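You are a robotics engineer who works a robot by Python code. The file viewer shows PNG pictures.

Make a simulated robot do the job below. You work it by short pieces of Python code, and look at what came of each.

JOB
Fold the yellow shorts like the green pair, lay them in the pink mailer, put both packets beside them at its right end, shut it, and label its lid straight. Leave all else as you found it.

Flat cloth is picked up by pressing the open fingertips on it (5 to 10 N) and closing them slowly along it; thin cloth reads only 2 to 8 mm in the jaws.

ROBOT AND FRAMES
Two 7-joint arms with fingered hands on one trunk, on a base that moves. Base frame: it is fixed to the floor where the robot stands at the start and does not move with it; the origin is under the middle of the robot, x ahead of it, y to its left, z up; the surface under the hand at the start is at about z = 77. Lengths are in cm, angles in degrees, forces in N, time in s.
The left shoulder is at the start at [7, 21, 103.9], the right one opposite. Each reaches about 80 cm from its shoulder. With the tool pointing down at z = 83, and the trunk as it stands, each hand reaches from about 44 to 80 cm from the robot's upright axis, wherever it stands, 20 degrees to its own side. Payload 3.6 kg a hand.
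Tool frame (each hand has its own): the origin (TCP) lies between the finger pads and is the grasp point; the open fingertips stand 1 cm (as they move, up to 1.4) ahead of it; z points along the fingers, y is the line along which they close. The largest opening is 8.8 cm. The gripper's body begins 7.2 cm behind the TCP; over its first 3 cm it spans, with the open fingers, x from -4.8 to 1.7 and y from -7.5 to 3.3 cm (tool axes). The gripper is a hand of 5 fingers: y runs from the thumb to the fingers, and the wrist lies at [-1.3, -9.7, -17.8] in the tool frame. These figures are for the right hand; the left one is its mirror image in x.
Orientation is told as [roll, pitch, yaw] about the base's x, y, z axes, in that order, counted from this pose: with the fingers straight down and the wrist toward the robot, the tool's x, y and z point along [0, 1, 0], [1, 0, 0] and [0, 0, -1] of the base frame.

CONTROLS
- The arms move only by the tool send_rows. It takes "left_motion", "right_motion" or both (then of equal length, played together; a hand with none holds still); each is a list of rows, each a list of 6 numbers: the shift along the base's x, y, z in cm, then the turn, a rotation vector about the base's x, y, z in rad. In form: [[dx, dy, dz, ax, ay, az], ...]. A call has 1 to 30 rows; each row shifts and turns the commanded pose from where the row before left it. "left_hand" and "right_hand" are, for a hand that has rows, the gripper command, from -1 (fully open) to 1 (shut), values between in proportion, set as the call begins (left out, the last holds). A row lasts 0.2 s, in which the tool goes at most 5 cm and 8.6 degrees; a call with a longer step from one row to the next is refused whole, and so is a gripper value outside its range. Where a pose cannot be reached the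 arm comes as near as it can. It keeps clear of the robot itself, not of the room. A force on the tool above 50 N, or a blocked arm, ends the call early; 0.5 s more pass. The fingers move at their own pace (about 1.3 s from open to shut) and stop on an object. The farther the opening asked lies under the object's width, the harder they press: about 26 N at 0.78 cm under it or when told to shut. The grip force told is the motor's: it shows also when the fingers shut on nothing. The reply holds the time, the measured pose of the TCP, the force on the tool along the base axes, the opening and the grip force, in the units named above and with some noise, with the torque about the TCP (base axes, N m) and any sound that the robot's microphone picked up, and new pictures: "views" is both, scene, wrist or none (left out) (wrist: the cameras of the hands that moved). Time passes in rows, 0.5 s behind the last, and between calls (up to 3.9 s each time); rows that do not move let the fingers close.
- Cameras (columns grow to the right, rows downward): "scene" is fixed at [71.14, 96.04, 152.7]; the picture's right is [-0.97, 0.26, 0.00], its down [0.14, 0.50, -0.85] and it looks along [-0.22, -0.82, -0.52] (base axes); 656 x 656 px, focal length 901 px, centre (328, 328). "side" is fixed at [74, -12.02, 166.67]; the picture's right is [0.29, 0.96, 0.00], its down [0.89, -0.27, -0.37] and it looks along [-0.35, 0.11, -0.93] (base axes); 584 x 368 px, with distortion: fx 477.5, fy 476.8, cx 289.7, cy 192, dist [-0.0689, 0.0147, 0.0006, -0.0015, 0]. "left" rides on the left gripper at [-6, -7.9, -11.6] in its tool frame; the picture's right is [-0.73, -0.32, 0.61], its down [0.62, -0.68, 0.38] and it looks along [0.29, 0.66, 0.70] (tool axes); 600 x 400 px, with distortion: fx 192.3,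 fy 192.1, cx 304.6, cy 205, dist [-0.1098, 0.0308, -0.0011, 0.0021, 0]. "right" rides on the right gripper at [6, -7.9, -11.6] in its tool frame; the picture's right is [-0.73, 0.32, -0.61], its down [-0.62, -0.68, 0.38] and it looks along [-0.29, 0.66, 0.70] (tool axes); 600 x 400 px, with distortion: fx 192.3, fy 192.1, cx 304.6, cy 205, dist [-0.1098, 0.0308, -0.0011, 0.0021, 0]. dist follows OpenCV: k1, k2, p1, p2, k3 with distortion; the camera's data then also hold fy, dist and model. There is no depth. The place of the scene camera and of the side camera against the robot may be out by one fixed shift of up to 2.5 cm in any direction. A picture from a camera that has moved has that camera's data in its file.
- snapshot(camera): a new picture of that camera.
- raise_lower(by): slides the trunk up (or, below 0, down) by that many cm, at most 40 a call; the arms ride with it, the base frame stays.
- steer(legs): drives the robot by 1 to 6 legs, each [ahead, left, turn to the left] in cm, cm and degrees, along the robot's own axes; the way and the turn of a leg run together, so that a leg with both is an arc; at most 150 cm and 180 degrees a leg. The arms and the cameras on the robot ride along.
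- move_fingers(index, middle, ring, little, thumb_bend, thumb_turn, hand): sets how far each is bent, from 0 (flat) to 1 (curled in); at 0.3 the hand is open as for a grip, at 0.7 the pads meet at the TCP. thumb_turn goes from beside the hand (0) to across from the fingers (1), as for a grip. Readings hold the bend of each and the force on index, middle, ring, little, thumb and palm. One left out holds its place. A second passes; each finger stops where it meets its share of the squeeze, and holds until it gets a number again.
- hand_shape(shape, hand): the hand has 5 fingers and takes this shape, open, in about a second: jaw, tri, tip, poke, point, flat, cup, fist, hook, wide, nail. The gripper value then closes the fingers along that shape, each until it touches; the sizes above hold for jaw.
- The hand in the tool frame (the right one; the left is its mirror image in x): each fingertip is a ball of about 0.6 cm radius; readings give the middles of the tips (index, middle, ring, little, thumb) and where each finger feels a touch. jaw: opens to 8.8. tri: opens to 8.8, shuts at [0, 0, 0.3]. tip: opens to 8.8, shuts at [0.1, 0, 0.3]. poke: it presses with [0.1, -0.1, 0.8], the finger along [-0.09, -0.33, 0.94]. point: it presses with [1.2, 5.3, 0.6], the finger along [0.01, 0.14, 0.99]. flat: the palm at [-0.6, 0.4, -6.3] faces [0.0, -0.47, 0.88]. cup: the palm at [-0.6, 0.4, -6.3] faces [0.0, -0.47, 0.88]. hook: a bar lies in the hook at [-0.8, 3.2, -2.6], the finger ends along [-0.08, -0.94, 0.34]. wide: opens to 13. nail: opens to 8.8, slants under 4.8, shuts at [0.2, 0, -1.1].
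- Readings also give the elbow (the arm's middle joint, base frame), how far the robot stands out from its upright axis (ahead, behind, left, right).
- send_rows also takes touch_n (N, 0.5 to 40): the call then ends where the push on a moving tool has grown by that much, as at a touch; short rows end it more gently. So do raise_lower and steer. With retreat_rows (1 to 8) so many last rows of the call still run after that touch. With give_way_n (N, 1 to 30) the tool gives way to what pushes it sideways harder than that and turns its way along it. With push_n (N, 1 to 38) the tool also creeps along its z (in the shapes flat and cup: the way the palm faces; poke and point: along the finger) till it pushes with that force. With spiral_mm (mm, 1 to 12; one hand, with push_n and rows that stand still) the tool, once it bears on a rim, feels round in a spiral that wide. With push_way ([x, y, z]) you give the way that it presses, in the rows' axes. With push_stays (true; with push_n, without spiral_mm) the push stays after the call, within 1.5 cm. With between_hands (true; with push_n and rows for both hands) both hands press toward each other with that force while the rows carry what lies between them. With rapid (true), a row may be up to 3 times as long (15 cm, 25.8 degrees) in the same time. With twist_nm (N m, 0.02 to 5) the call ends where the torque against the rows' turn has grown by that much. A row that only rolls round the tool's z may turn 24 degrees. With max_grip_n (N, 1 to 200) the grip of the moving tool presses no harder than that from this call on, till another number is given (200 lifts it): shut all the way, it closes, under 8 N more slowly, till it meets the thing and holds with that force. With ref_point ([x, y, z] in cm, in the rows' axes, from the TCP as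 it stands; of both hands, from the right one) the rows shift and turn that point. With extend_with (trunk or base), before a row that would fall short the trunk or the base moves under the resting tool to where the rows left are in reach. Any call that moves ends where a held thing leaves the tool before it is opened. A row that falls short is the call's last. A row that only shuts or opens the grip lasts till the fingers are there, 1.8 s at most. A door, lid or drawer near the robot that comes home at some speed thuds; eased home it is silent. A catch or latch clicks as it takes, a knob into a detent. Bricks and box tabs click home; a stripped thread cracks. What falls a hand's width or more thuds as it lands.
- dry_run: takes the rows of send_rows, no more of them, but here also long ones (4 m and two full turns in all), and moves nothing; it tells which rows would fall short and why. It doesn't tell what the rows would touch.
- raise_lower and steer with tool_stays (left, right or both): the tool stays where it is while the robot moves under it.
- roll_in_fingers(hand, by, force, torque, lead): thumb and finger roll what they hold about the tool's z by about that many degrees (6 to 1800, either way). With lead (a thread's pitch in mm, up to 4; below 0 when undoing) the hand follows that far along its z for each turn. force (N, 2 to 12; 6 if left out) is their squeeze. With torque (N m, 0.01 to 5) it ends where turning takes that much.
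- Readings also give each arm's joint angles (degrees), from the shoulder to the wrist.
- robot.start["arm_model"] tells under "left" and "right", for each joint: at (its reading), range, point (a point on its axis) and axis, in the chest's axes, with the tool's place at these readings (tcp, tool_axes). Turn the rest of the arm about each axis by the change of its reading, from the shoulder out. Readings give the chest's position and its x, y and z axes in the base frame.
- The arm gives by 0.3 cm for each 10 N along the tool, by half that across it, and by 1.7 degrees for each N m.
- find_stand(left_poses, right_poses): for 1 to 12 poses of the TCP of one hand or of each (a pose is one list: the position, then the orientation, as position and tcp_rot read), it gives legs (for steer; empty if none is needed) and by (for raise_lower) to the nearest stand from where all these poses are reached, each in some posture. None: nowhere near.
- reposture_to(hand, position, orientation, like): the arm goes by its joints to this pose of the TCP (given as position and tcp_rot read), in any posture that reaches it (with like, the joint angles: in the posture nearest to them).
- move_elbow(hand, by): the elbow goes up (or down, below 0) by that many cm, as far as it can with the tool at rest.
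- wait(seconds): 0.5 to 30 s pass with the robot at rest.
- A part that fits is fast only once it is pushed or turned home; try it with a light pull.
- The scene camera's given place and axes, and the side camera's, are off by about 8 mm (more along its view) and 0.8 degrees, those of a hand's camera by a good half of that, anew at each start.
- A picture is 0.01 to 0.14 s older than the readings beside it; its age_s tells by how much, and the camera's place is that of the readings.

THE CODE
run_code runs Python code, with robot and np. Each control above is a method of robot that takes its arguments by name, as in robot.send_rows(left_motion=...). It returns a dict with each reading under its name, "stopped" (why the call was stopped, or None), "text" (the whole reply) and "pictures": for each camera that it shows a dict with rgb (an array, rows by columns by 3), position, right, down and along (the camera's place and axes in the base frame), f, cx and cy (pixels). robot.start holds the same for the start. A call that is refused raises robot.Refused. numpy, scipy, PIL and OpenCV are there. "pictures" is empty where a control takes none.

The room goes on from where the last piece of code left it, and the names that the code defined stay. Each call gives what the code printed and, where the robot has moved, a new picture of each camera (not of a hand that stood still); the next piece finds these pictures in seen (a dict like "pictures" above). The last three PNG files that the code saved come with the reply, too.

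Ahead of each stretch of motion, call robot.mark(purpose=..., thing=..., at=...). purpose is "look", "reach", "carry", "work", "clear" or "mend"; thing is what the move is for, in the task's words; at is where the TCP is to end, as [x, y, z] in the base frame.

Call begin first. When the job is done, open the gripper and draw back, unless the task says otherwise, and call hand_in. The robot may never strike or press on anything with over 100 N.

Request:
begin()

```text
The code runs in /workdir/runs/start0.
time: 0.0
left_position: [44.8, 34.46, 91.54]
left_tcp_rot: [-0.1, 0.0, 0.0]
left_contact_force: [-0.1, 0.1, -0.2]
left_torque: [-0.04, 0.0, 0.0]
left_width: 8.76
left_gripper_force: 0.0
left_shape: jaw
left_bend: [0.3, 0.3, 0.3, 0.3, 0.3, 0.97]
left_finger forces: [0.1, 0.1, 0.0, 0.0, 0.0, 0.0]
left_fingertips: [[-0.49, 4.96, 0.17], [0.83, 4.99, 0.25], [2.25, 5.0, -0.03], [3.54, 4.79, -1.61], [-0.04, -4.98, 0.07]]
left_joint angles: [24.3, 79.9, -7.6, 126.8, 69.5, -79.9, 38.2]
left_elbow: [11.74, 51.26, 99.93]
right_position: [46.88, -6.23, 98.94]
right_tcp_rot: [0.0, 0.1, 0.0]
right_contact_force: [-0.1, 1.0, 0.7]
right_torque: [0.0, -0.01, -0.01]
right_width: 8.75
right_gripper_force: 0.1
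right_shape: jaw
right_bend: [0.3, 0.3, 0.3, 0.3, 0.3, 0.97]
right_finger forces: [0.1, 0.0, 0.0, 0.0, 0.1, 0.1]
right_fingertips: [[0.43, 4.86, 0.21], [-0.84, 5.07, 0.3], [-2.31, 5.02, 0.08], [-3.66, 4.76, -1.66], [-0.01, -4.96, 0.09]]
right_joint angles: [122.4, 34.3, -100.0, 119.1, -99.6, 80.9, -94.1]
right_elbow: [29.96, -35.92, 117.75]
trunk travel left (down, up): [-57.5, 36.5]
robot x, y, heading: [-0.07, -0.06, -0.2]
stands out: [53.3, 26.7, 58.5, 42.3]
chest position: [0.17, 0.17, 103.94]
chest axes: [[1.0, 0.0, -0.0022], [0.0, 1.0, -0.001], [0.0022, 0.001, 1.0]]
at 0 s; pictures: scene, right, left, side
```

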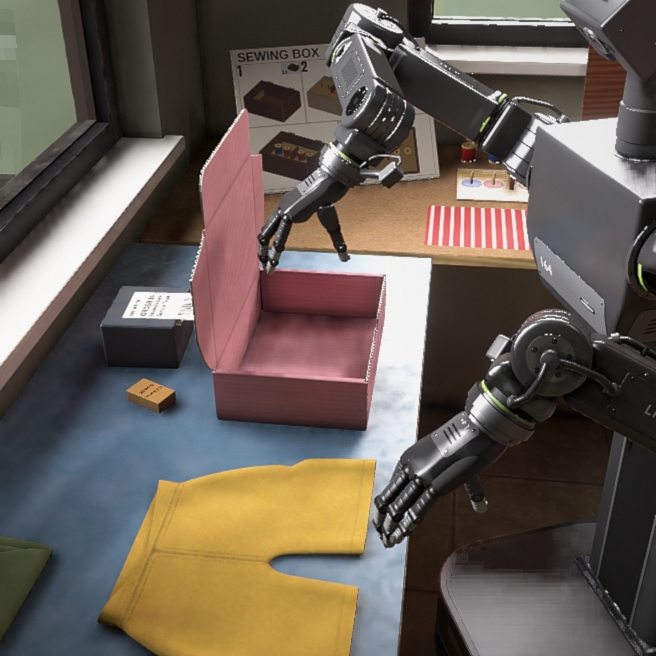

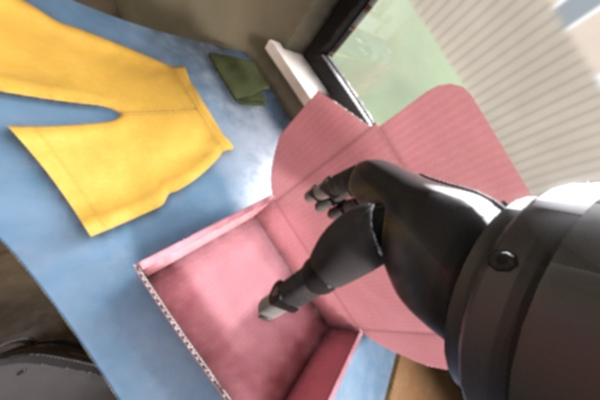

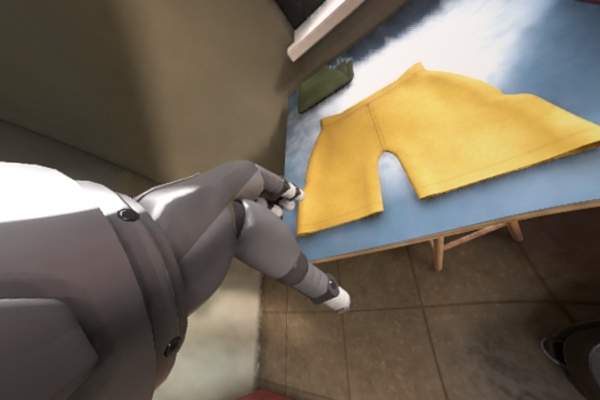

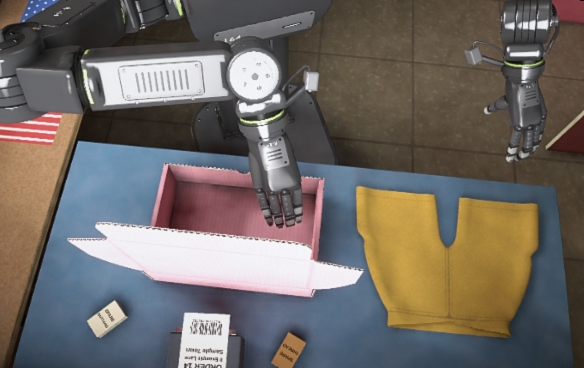

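```python
import numpy as np, cv2, os, json
from PIL import Image
print(os.getcwd(), os.listdir('.'))
st=robot.start
print(st.keys())
for k,p in st['pictures'].items():
    print(k,{a:(b if a!='rgb' else b.shape) for a,b in p.items()})
print(st['arm_model'])
def up(img,box,s,name):
    x0,y0,x1,y1=box
    c=img[y0:y1,x0:x1]
    c=cv2.resize(c,None,fx=s,fy=s,interpolation=cv2.INTER_CUBIC)
    Image.fromarray(c).save(name)
P0=st['pictures']
up(P0['side']['rgb'],(0,0,584,368),2.5,'a.png')
up(P0['scene']['rgb'],(0,0,656,656),2,'b.png')
up(P0['right']['rgb'],(0,0,600,400),2.5,'c.png')
```

```text
/workdir/runs/start0 ['now.json', '.link', '.new', '.mark', '.shown', 'printed.txt', 'pics']
dict_keys(['stopped', 'text', 'time', 'left_position', 'left_tcp_rot', 'left_contact_force', 'left_torque', 'left_width', 'left_gripper_force', 'left_shape', 'left_bend', 'left_finger forces', 'left_fingertips', 'left_joint angles', 'left_elbow', 'right_position', 'right_tcp_rot', 'right_contact_force', 'right_torque', 'right_width', 'right_gripper_force', 'right_shape', 'right_bend', 'right_finger forces', 'right_fingertips', 'right_joint angles', 'right_elbow', 'trunk travel left (down, up)', 'robot x, y, heading', 'stands out', 'chest position', 'chest axes', 'pictures', 'arm_model'])
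scene {'position': array([ 71.14,  96.04, 152.7 ]), 'right': array([-0.9654,  0.2608,  0.    ]), 'down': array([ 0.136 ,  0.5034, -0.8533]), 'along': array([-0.2225, -0.8237, -0.5215]), 'f': 901.2, 'cx': 328.0, 'cy': 328.0, 'age_s': 0.018, 'rgb': (656, 656, 3)}
right {'position': array([ 39.09,  -0.18, 110.74]), 'right': array([ 0.3249, -0.7264,  0.6055]), 'down': array([-0.6816, -0.6238, -0.3826]), 'along': array([ 0.6557, -0.2884, -0.6978]), 'f': 192.3, 'cx': 304.6, 'cy': 205.0, 'fy': 192.1, 'dist': array([-0.1098,  0.0308, -0.0011,  0.0021,  0.    ]), 'model': 'radial', 'age_s': 0.021, 'rgb': (400, 600, 3)}
left {'position': array([ 36.99,  28.56, 103.21]), 'right': array([-0.3226, -0.7275, -0.6055]), 'down': array([-0.6823,  0.6221, -0.384 ]), 'along': array([ 0.656 ,  0.2893, -0.6971]), 'f': 192.3, 'cx': 304.6, 'cy': 205.0, 'fy': 192.1, 'dist': array([-0.1098,  0.0308, -0.0011,  0.0021,  0.    ]), 'model': 'radial', 'age_s': 0.019, 'rgb': (400, 600, 3)}
side {'position': array([ 74.  , -12.02, 166.67]), 'right': array([0.2893, 0.9573, 0.    ]), 'down': array([ 0.8901, -0.269 , -0.368 ]), 'along': array([-0.3523,  0.1064, -0.9298]), 'f': 477.5, 'cx': 289.7, 'cy': 192.0, 'fy': 476.8, 'dist': array([-0.0689,  0.0147,  0.0006, -0.0015,  0.    ]), 'model': 'radial', 'age_s': 0.017, 'rgb': (368, 584, 3)}
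{'left': {'at': [24.31, 79.92, -7.63, 126.85, 69.54, -79.93, 38.21], 'range': [[-66.0, 170.0], [-23.0, 147.0], [-147.0, 147.0], [2.0, 144.0], [-164.0, 164.0], [-81.0, 81.0], [-172.0, 172.0]], 'point': [[6.77, 14.14, 0.04], [6.77, 20.93, 0.05], [7.43, 29.99, -1.41], [11.77, 51.07, -3.96], [20.34, 47.64, -0.77], [34.63, 35.58, 5.73], [37.96, 35.58, 1.35]], 'axis': [[0.0, -1.0, -0.001], [0.9104, -0.0004, 0.4138], [-0.0724, -0.9847, 0.1584], [0.2829, -0.1725, -0.9435], [-0.722, 0.6093, -0.3279], [-0.4928, -0.7854, -0.3746], [-0.6045, -0.0007, 0.7966]], 'slides': [False, False, False, False, False, False, False], 'tcp': [44.38, 34.33, -12.02], 'tool_axes': [[0.0, 1.0, 0.0009], [1.0, 0.0, 0.0034], [0.0034, 0.0009, -1.0]]}, 'right': {'at': [122.41, 34.3, -100.02, 119.13, -99.61, 80.89, -94.08], 'range': [[-66.0, 170.0], [-23.0, 147.0], [-147.0, 147.0], [2.0, 144.0], [-164.0, 164.0], [-81.0, 81.0], [-172.0, 172.0]], 'point': [[6.77, -14.34, 0.02], [6.77, -21.13, 0.01], [13.18, -26.32, 4.09], [29.76, -36.06, 14.07], [33.74, -27.17, 14.64], [36.74, -7.66, 13.01], [40.07, -7.65, 8.62]], 'axis': [[0.0, -1.0, -0.001], [0.5379, 0.0008, -0.843], [0.6964, -0.564, 0.4438], [-0.447, 0.1428, 0.883], [0.1515, 0.985, -0.0826], [-0.7946, 0.0716, -0.6029], [0.6045, 0.001, -0.7966]], 'slides': [False, False, False, False, False, False, False], 'tcp': [46.49, -6.38, -4.74], 'tool_axes': [[-0.0002, 1.0, 0.0011], [1.0, 0.0002, 0.0034], [0.0034, 0.0011, -1.0]]}}
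at 0 s; pictures: a.png, b.png, c.png
```

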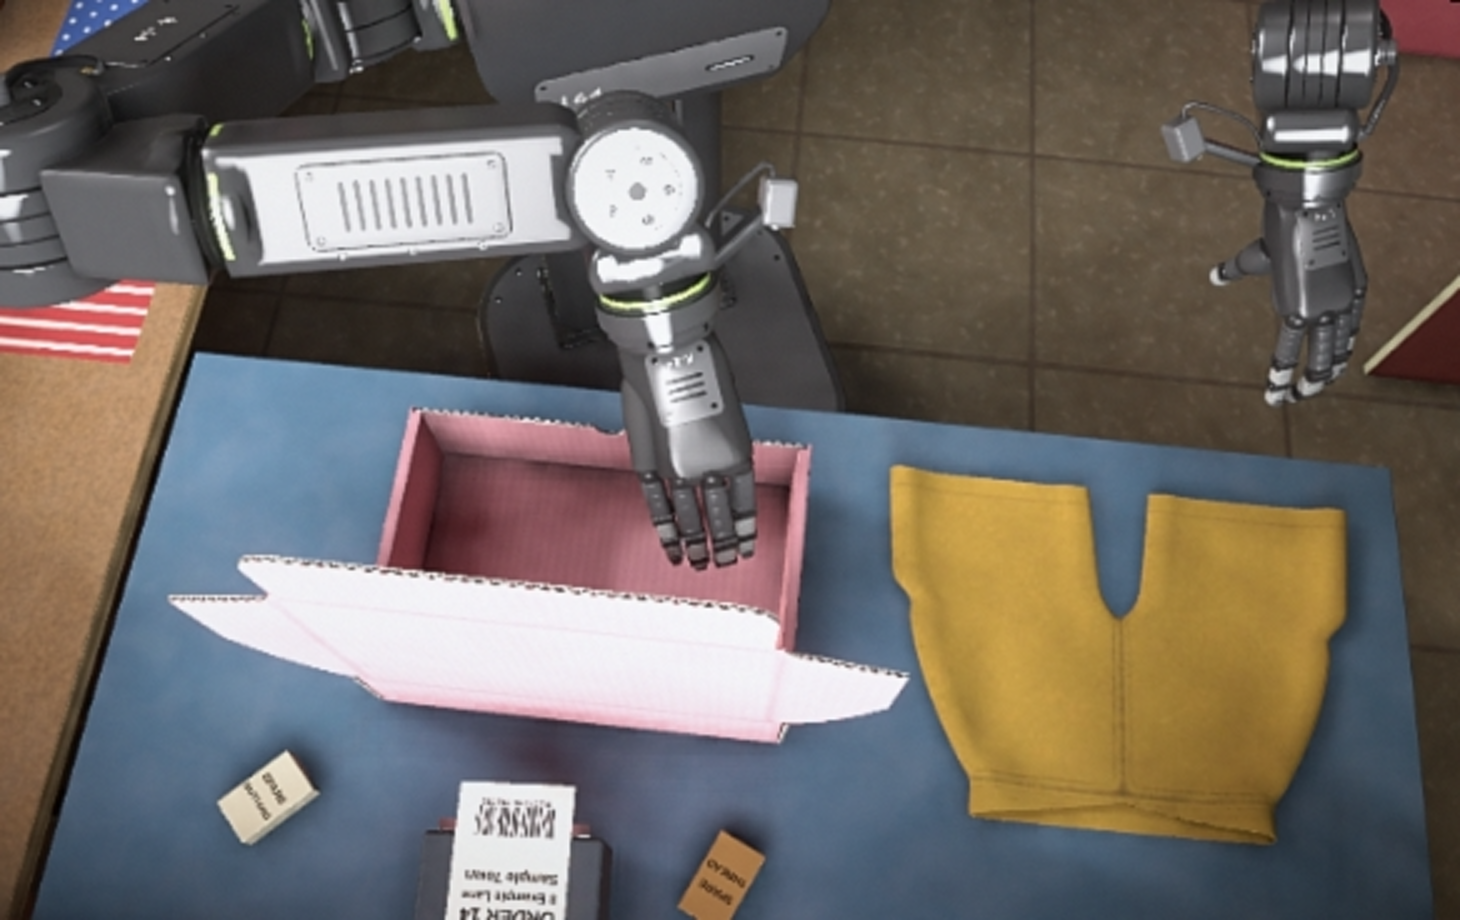

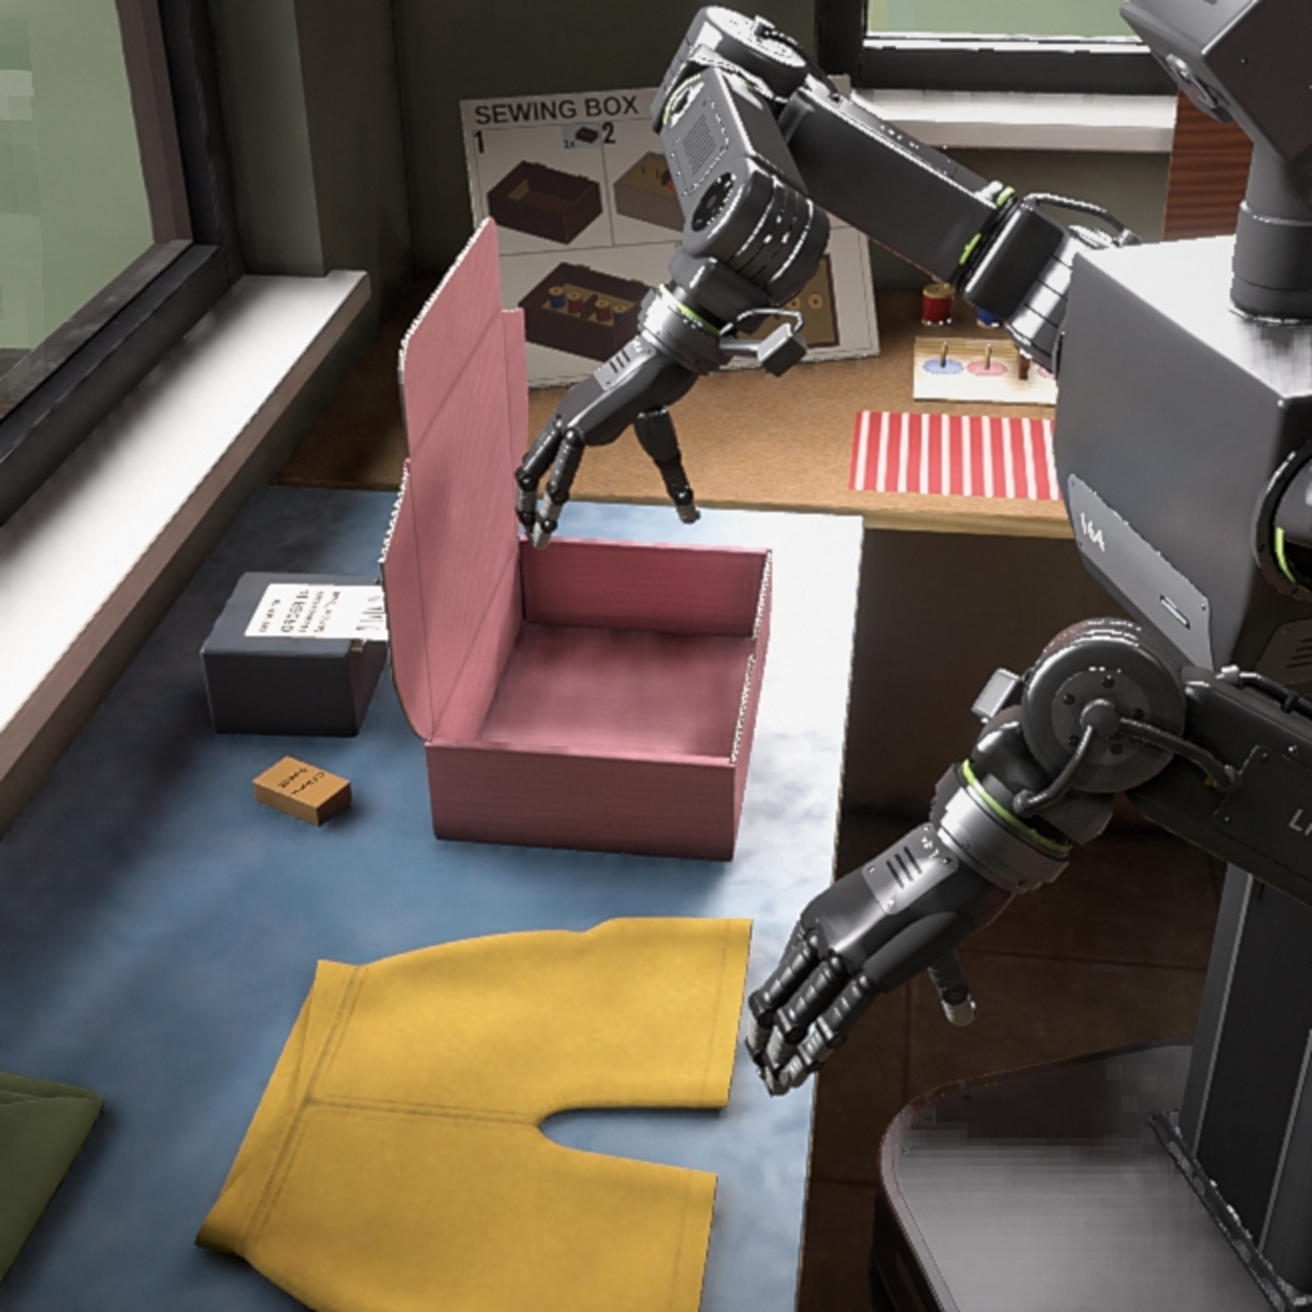

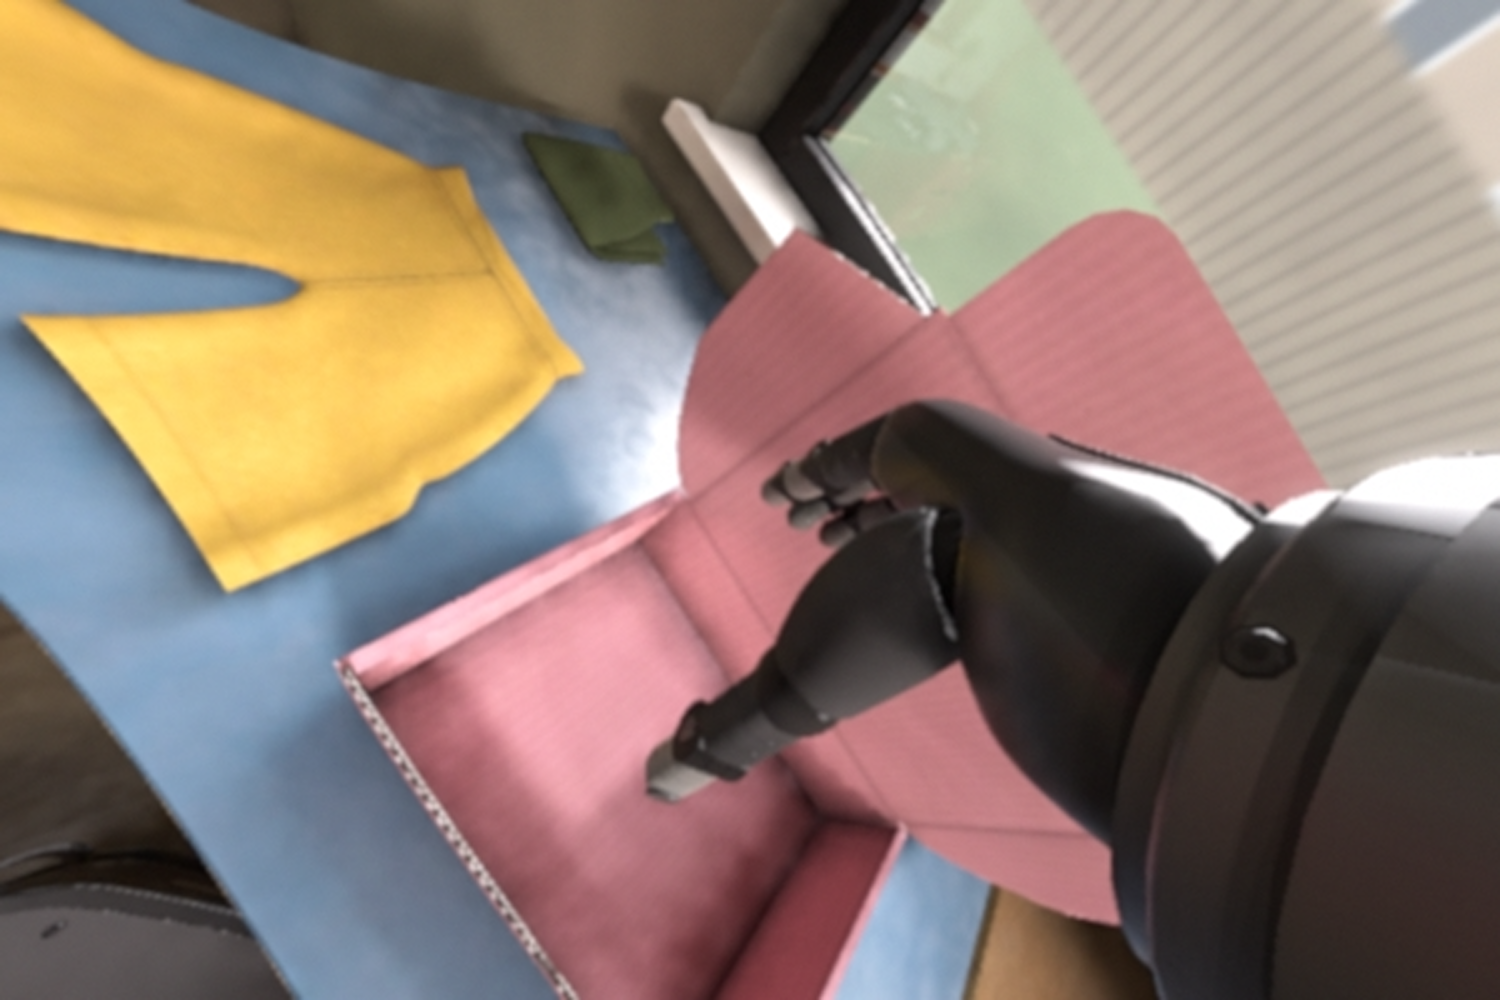

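```python
up(P0['right']['rgb'],(195,35,290,120),10,'a.png')
up(P0['left']['rgb'],(280,45,375,125),10,'b.png')
up(P0['scene']['rgb'],(0,510,110,656),7,'c.png')
```

```text
at 0 s; pictures: a.png, b.png, c.png
```

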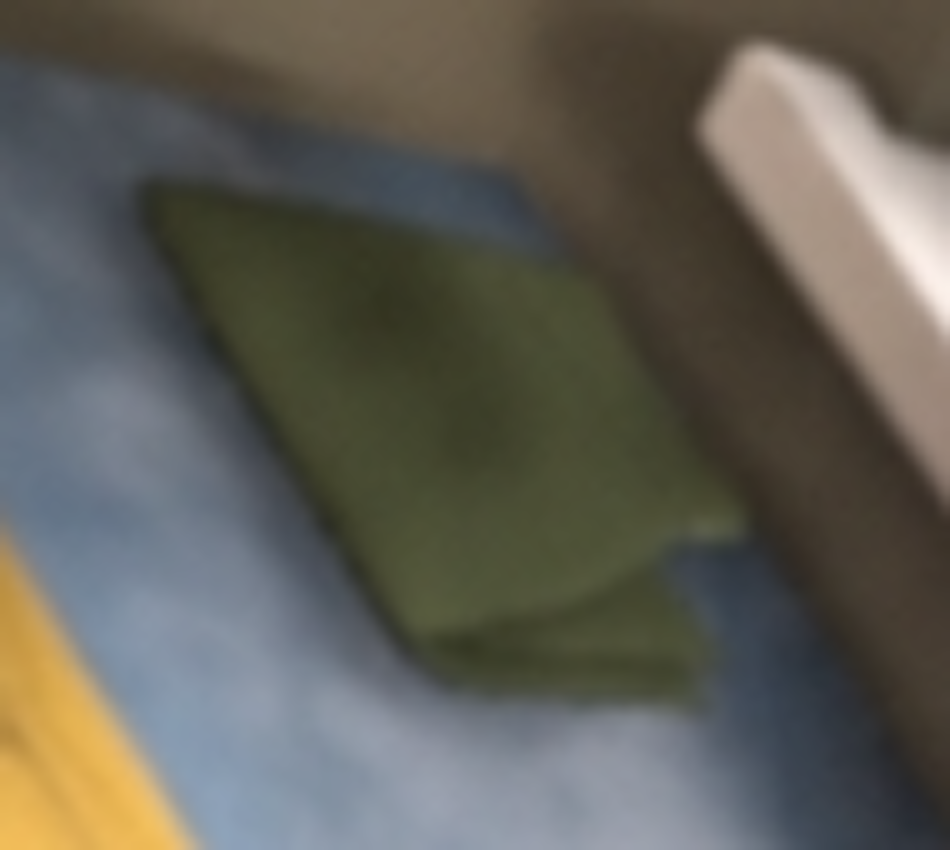

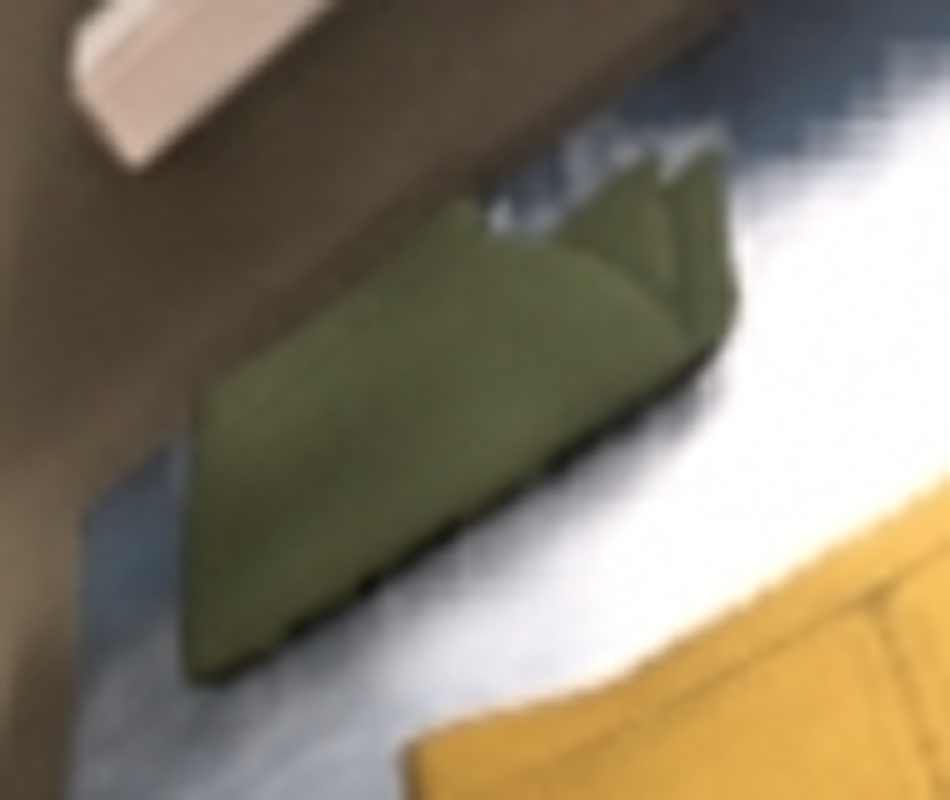

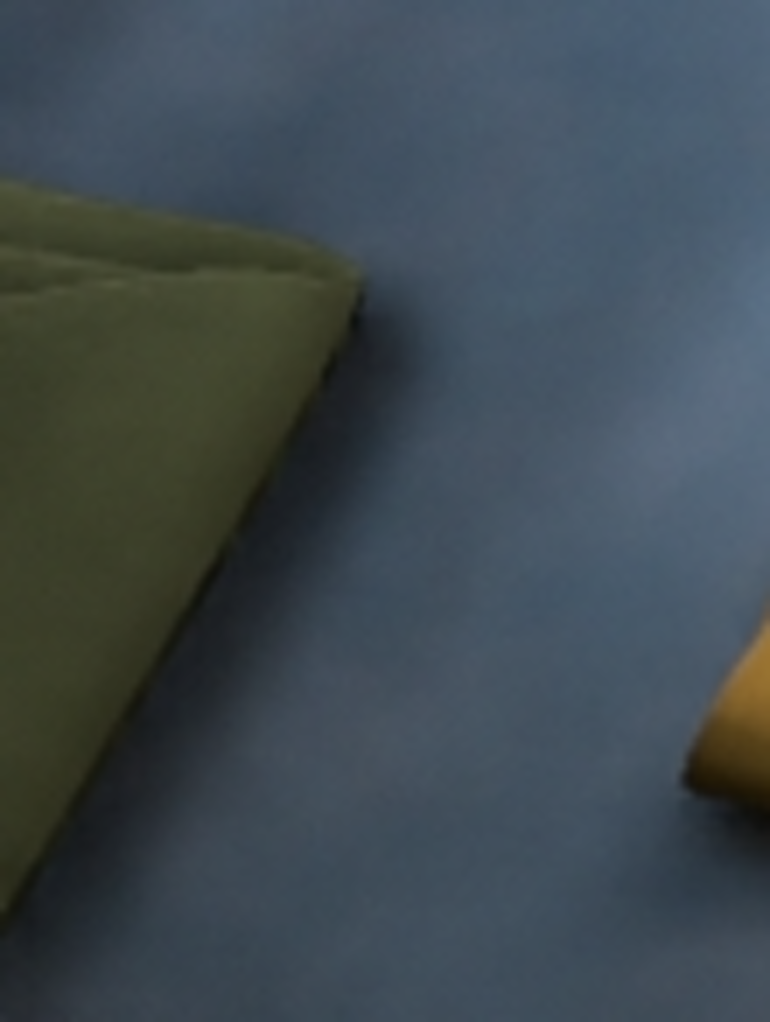

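```python
def cam(p):
    R=np.array([p['right'],p['down'],p['along']],float)
    U,S,Vt=np.linalg.svd(R); R=U@Vt
    K=np.array([[p['f'],0,p['cx']],[0,p.get('fy',p['f']),p['cy']],[0,0,1.]])
    d=np.array(p.get('dist',np.zeros(5)),float)
    return np.array(p['position'],float),R,K,d
def proj(p,X):
    C,R,K,d=cam(p)
    X=np.atleast_2d(np.array(X,float))
    c=(X-C)@R.T
    x=c[:,0]/c[:,2]; y=c[:,1]/c[:,2]
    r2=x*x+y*y
    k=1+d[0]*r2+d[1]*r2*r2+d[4]*r2**3
    xd=x*k+2*d[2]*x*y+d[3]*(r2+2*x*x)
    yd=y*k+d[2]*(r2+2*y*y)+2*d[3]*x*y
    uv=np.stack([K[0,0]*xd+K[0,2],K[1,1]*yd+K[1,2]],1)
    uv[c[:,2]<=0]=-1e4
    return uv
def ray(p,u,v):
    C,R,K,d=cam(p)
    n=cv2.undistortPointsIter(np.array([[[u,v]]],float),K,d,None,None,(cv2.TERM_CRITERIA_COUNT|cv2.TERM_CRITERIA_EPS,100,1e-9))[0,0]
    r=R.T@np.array([n[0],n[1],1.]); return C,r/np.linalg.norm(r)
def onz(p,u,v,z):
    C,r=ray(p,u,v); return C+r*(z-C[2])/r[2]
def tri(*obs):
    A=np.zeros((3,3)); b=np.zeros(3); rs=[]
    for p,u,v in obs:
        C,r=ray(p,u,v); M=np.eye(3)-np.outer(r,r); A+=M; b+=M@C; rs.append((C,M))
    X=np.linalg.solve(A,b)
    return X,[round(float(np.linalg.norm(M@(X-C))),2) for C,M in rs]
def ortho(p,z,xr=(20,110),yr=(-60,70),s=10,grid=True):
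    # picture: x up, y left
    xs=np.arange(xr[1],xr[0],-1/s); ys=np.arange(yr[1],yr[0],-1/s)
    X,Y=np.meshgrid(xs,ys,indexing='ij')
    uv=proj(p,np.stack([X.ravel(),Y.ravel(),np.full(X.size,z)],1)).astype(np.float32)
    im=cv2.remap(p['rgb'],uv[:,0].reshape(X.shape),uv[:,1].reshape(X.shape),cv2.INTER_CUBIC)
    if grid:
        ov=im.copy()
        step=10 if s<15 else 5
        for x in range(int(np.ceil(xr[0]/step)*step),int(xr[1])+1,step):
            r=int(round((xr[1]-x)*s)); cv2.line(ov,(0,r),(im.shape[1],r),(255,255,255),1); cv2.putText(im,str(x),(2,r-2),0,0.5,(255,0,0),1);cv2.putText(ov,str(x),(2,r-2),0,0.5,(255,0,0),1)
        for y in range(int(np.ceil(yr[0]/step)*step),int(yr[1])+1,step):
            c=int(round((yr[1]-y)*s)); cv2.line(ov,(c,0),(c,im.shape[0]),(255,255,255),1); cv2.putText(im,str(y),(c+2,12),0,0.5,(255,0,0),1);cv2.putText(ov,str(y),(c+2,12),0,0.5,(255,0,0),1)
        im=cv2.addWeighted(im,0.7,ov,0.3,0)
    return im
def save(im,n): Image.fromarray(im).save(n)
save(np.vstack([ortho(P0['side'],77,s=8),ortho(P0['scene'],77,s=8)]),'a.png')
save(np.vstack([ortho(P0['left'],77,s=8),ortho(P0['right'],77,s=8)]),'b.png')
```

```text
at 0 s; pictures: a.png, b.png
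```

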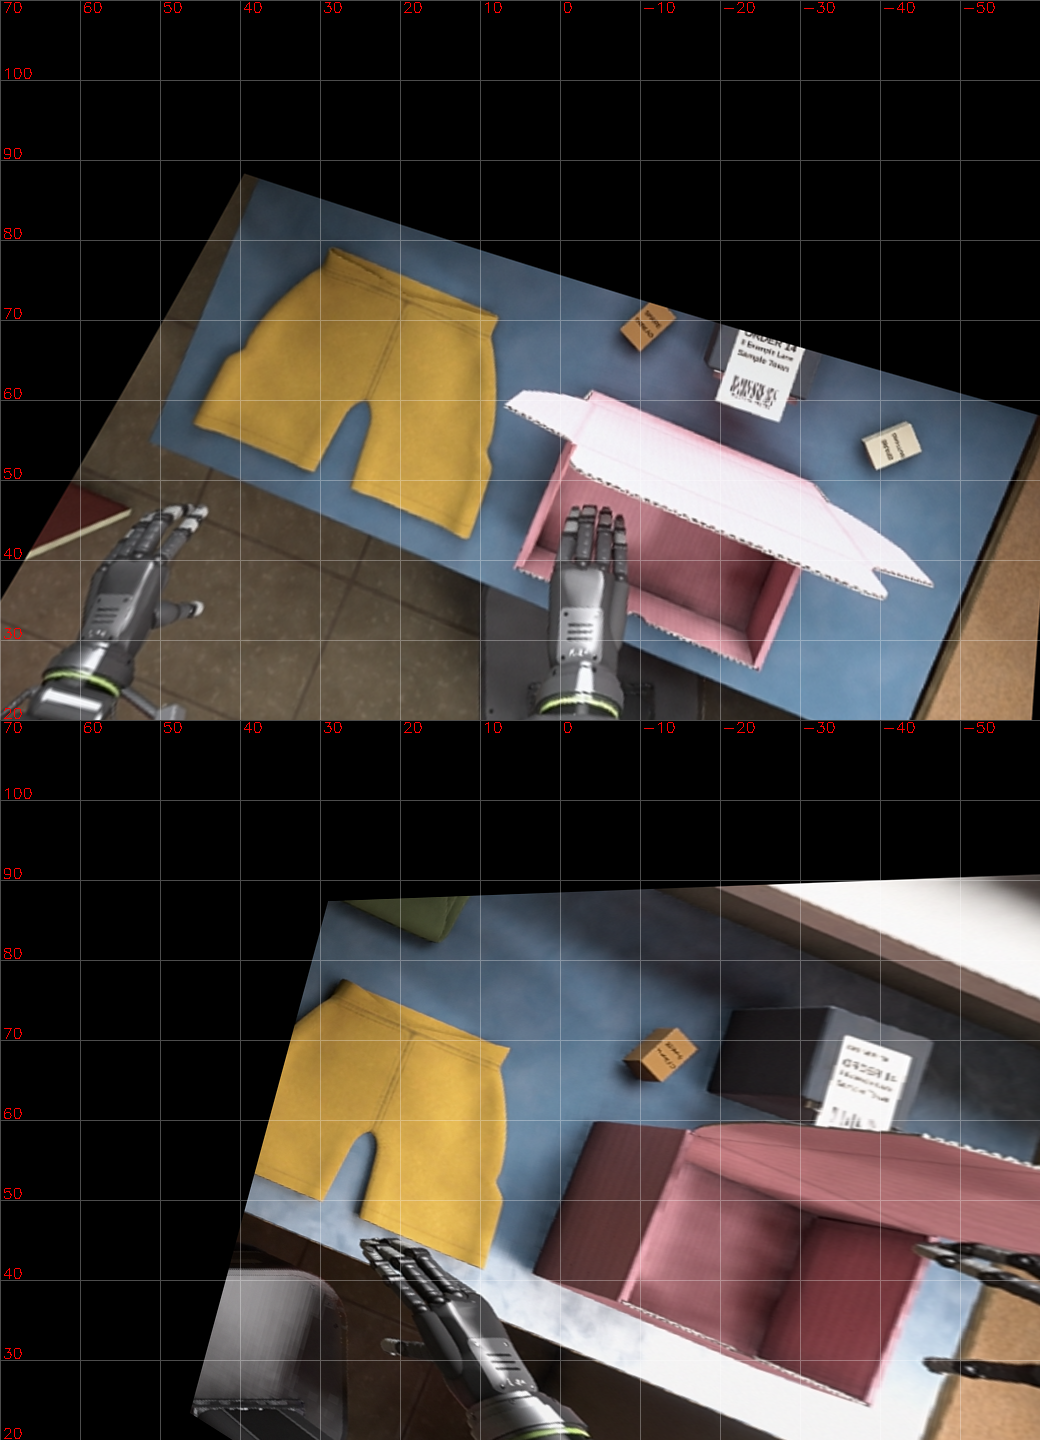

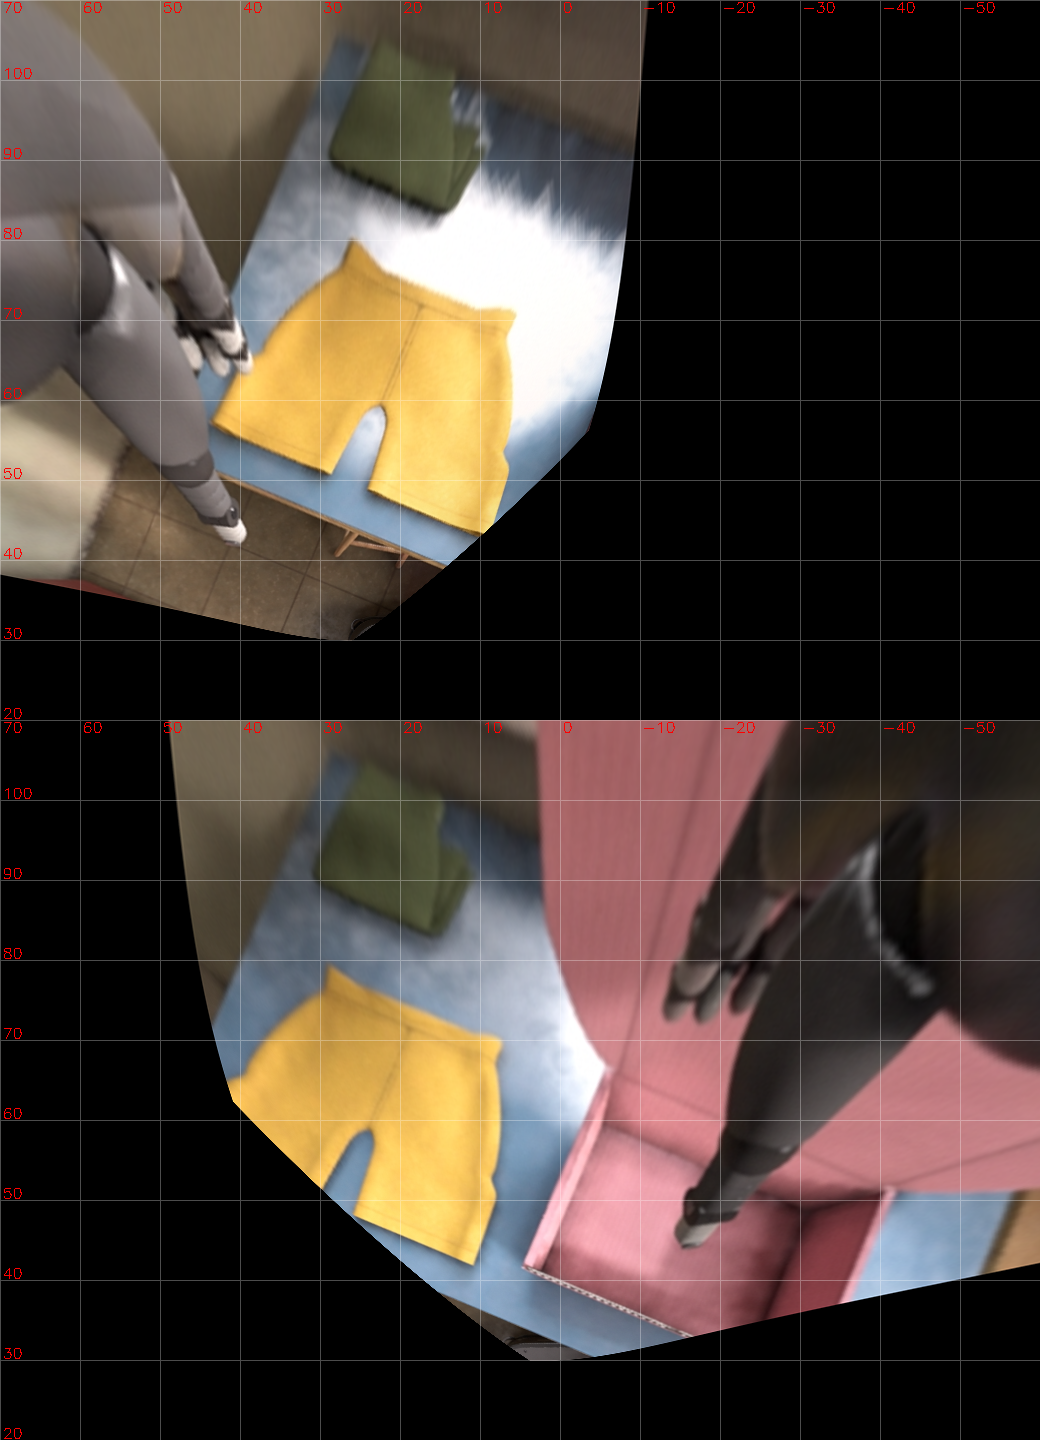

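```python
def snap(c,n=6):
    ims=[];p=None
    for i in range(n):
        r=robot.snapshot(camera=c); p=r['pictures'][c]; ims.append(p['rgb'].astype(np.float32))
    q=dict(p); q['rgb']=np.clip(np.mean(ims,0)+0.5,0,255).astype(np.uint8); return q
A0={c:snap(c,8) for c in ['scene','side','left','right']}
r=robot.snapshot(camera='side'); print(r.keys()); print(r['text'])
def enh(im,g=0.6):
    return np.clip(255*(im/255.)**g,0,255).astype(np.uint8)
a=ortho(A0['left'],78.5,xr=(75,108),yr=(2,38),s=22); b=ortho(A0['right'],78.5,xr=(75,108),yr=(2,38),s=22)
def stretch(im,lo,hi): return np.clip((im.astype(float)-lo)/(hi-lo)*255,0,255).astype(np.uint8)
save(np.hstack([stretch(a,20,130),stretch(b,20,130)]),'a.png')
up(A0['left']['rgb'],(0,0,600,400),2.5,'b.png')
```

```text
dict_keys(['stopped', 'text', 'taken', 'pictures'])
taken
at 0 s; pictures: a.png, b.png
```

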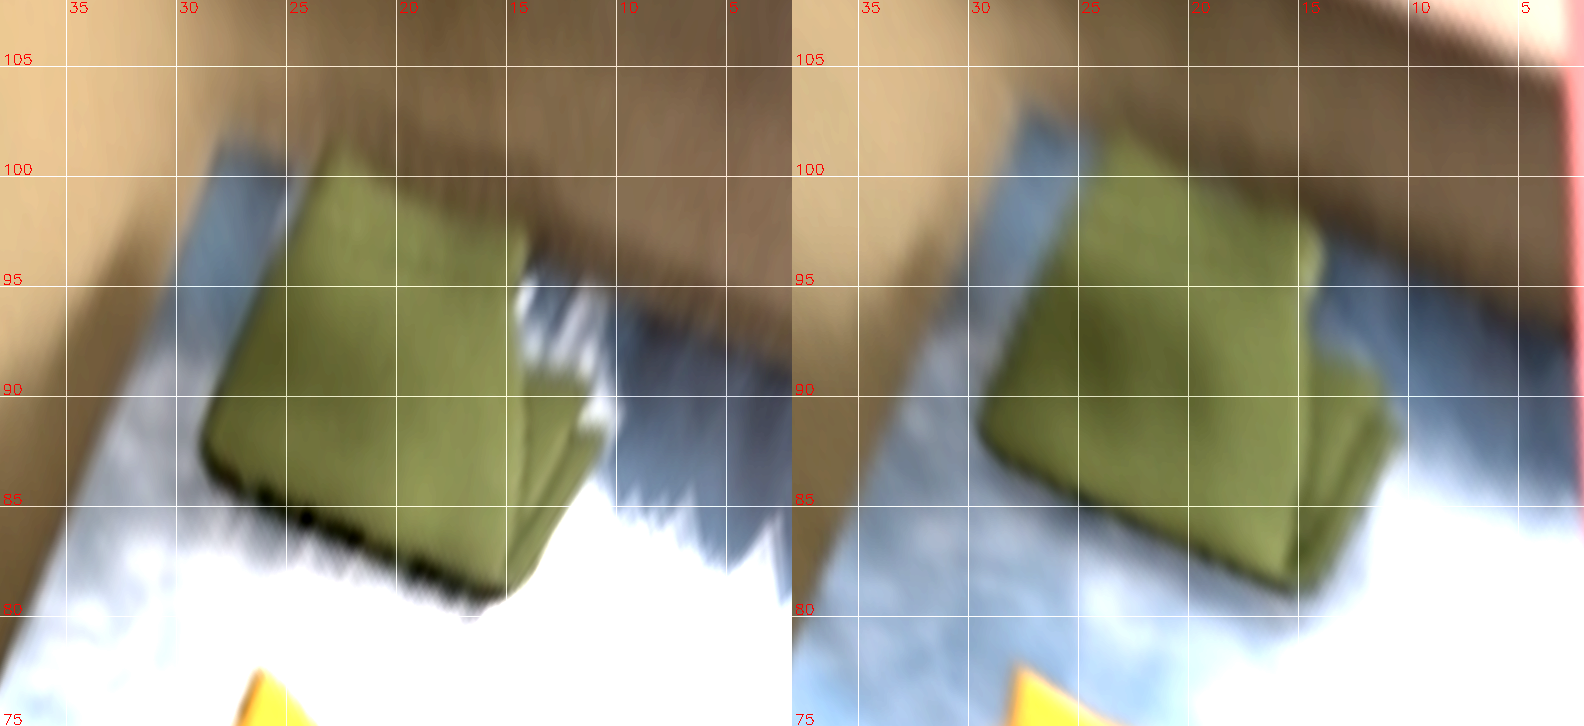

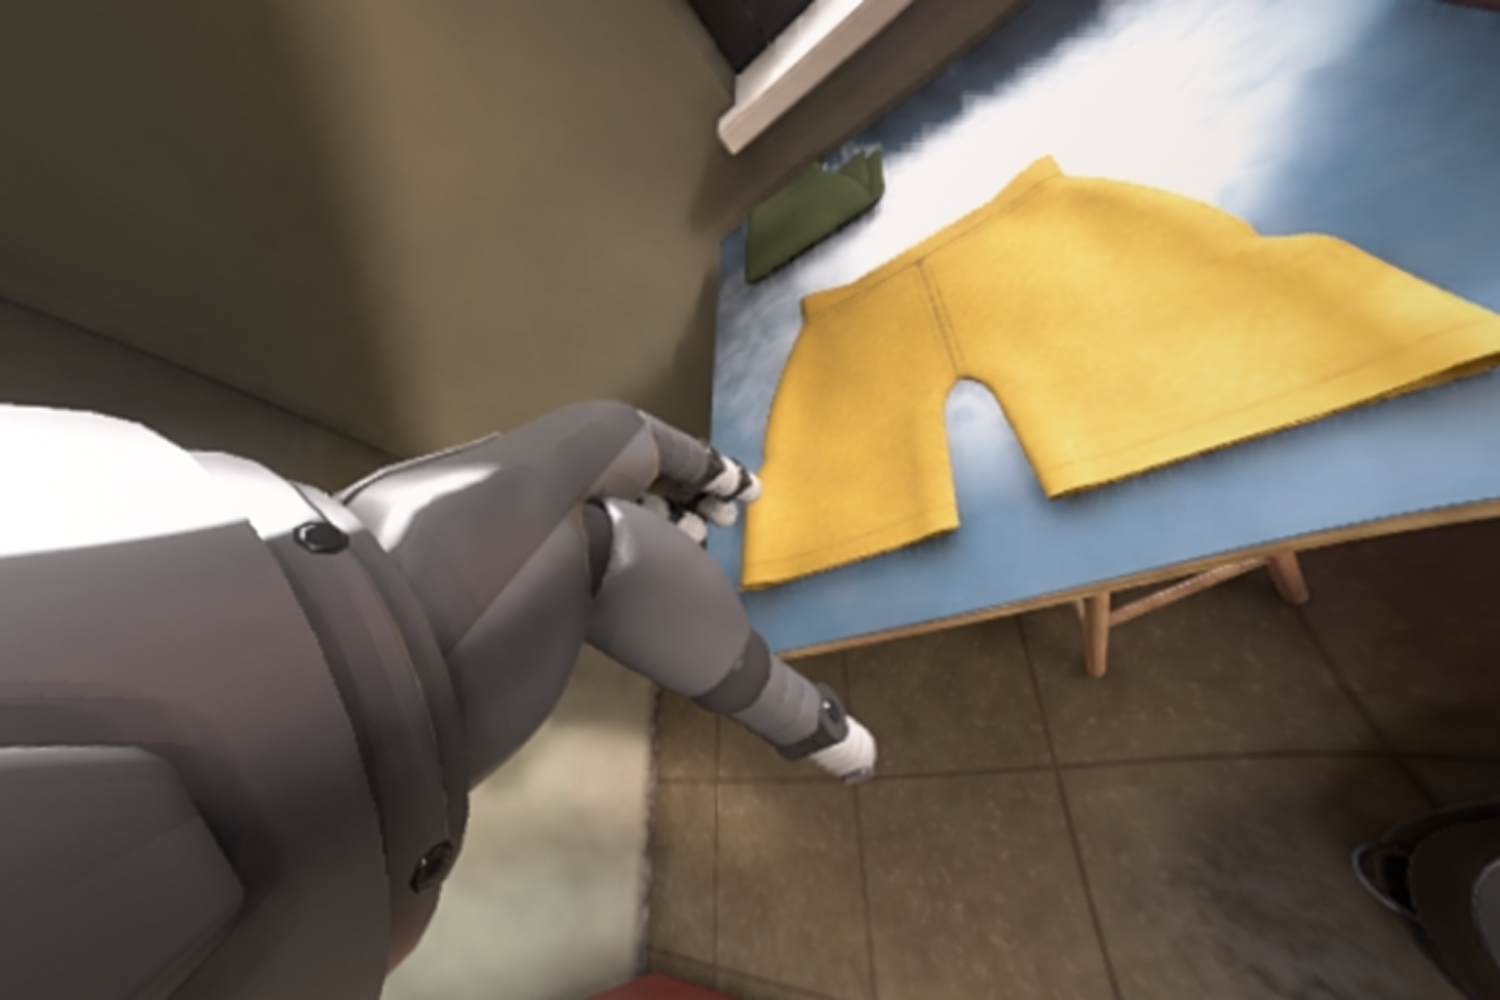

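```python
from scipy.spatial.transform import Rotation as Rot
R0=np.array([[0,1,0],[1,0,0],[0,0,-1.]])
def rpy2R(rpy): return Rot.from_euler('xyz',rpy,degrees=True).as_matrix()@R0
def R2rpy(R): return Rot.from_matrix(R@R0.T).as_euler('xyz',degrees=True)
def tips(r,h):
    R=rpy2R(r[h+'_tcp_rot']); return np.array(r[h+'_position'])+np.array(r[h+'_fingertips'])@R.T
def zoom(p,c,half,s,pts=None,g=1.0,lab=True):
    # c centre in px; ticks in original px (edge convention)
    x0=int(round(c[0]-half[0])); y0=int(round(c[1]-half[1])); w=2*half[0]; h=2*half[1]
    im=cv2.copyMakeBorder(p['rgb'],300,300,300,300,cv2.BORDER_CONSTANT)[y0+300:y0+300+h,x0+300:x0+300+w]
    im=cv2.resize(im,None,fx=s,fy=s,interpolation=cv2.INTER_CUBIC)
    if g!=1: im=enh(im,g)
    im=np.ascontiguousarray(im)
    step=10 if s>=5 else 20
    if lab:
      for x in range((x0//step+1)*step,x0+w,step):
        X=int((x-x0)*s); cv2.line(im,(X,0),(X,8),(0,255,255),1); cv2.putText(im,str(x),(X-12,20),0,0.38,(0,255,255),1)
      for y in range((y0//step+1)*step,y0+h,step):
        Y=int((y-y0)*s); cv2.line(im,(0,Y),(8,Y),(0,255,255),1); cv2.putText(im,str(y),(10,Y+4),0,0.38,(0,255,255),1)
      for x in range((x0//step+1)*step,x0+w,step):
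        for y in range((y0//step+1)*step,y0+h,step):
            cv2.circle(im,(int((x-x0)*s),int((y-y0)*s)),1,(0,255,255),-1)
    if pts is not None:
        for u,v in proj(p,pts):
            cv2.drawMarker(im,(int(round((u-x0)*s)),int(round((v-y0)*s))),(255,0,0),cv2.MARKER_CROSS,10,1)
    return im
TL,TR=tips(st,'left'),tips(st,'right')
for c in A0: print(c,proj(A0[c],TL).round(1).tolist(),proj(A0[c],TR).round(1).tolist())
save(np.hstack([zoom(A0['side'],(510,135),(40,40),9,TL,.7),zoom(A0['side'],(285,210),(40,40),9,TR,.7)]),'a.png')
save(np.hstack([zoom(A0['scene'],(430,520),(70,50),6,TL,.7),zoom(A0['scene'],(305,255),(60,50),6,TR,.7)]),'b.png')
save(np.hstack([zoom(A0['left'],(310,245),(50,75),6,TL,.7),zoom(A0['right'],(300,255),(50,75),6,TR,.7)]),'c.png')
```

```text
scene [[373.7, 514.4], [377.5, 524.3], [382.1, 532.4], [389.1, 529.1], [470.4, 498.5]] [[267.4, 267.2], [263.8, 263.6], [261.8, 257.1], [261.2, 240.6], [339.6, 255.8]]
side [[498.2, 157.0], [504.7, 155.4], [512.4, 152.7], [522.1, 145.9], [476.9, 109.6]] [[286.5, 215.4], [278.8, 219.2], [269.2, 221.1], [259.3, 218.4], [265.9, 159.2]]
left [[295.2, 196.5], [286.0, 205.3], [274.1, 213.1], [253.5, 217.0], [335.4, 303.6]] [[1372665.3, -1774265.1], [2206546.5, -2826589.6], [9564654.2, -12155868.5], [136838699922.3, -181178750397.7], [-10000.0, -10000.0]]
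right [[-2770.0, -1766.9], [-3821.5, -2460.9], [-6111.4, -4019.4], [-16922.9, -11734.3], [-527845.0, -212035.4]] [[314.2, 199.6], [323.5, 206.7], [335.1, 215.4], [357.2, 219.5], [275.5, 304.8]]
at 0 s; pictures: a.png, b.png, c.png
```

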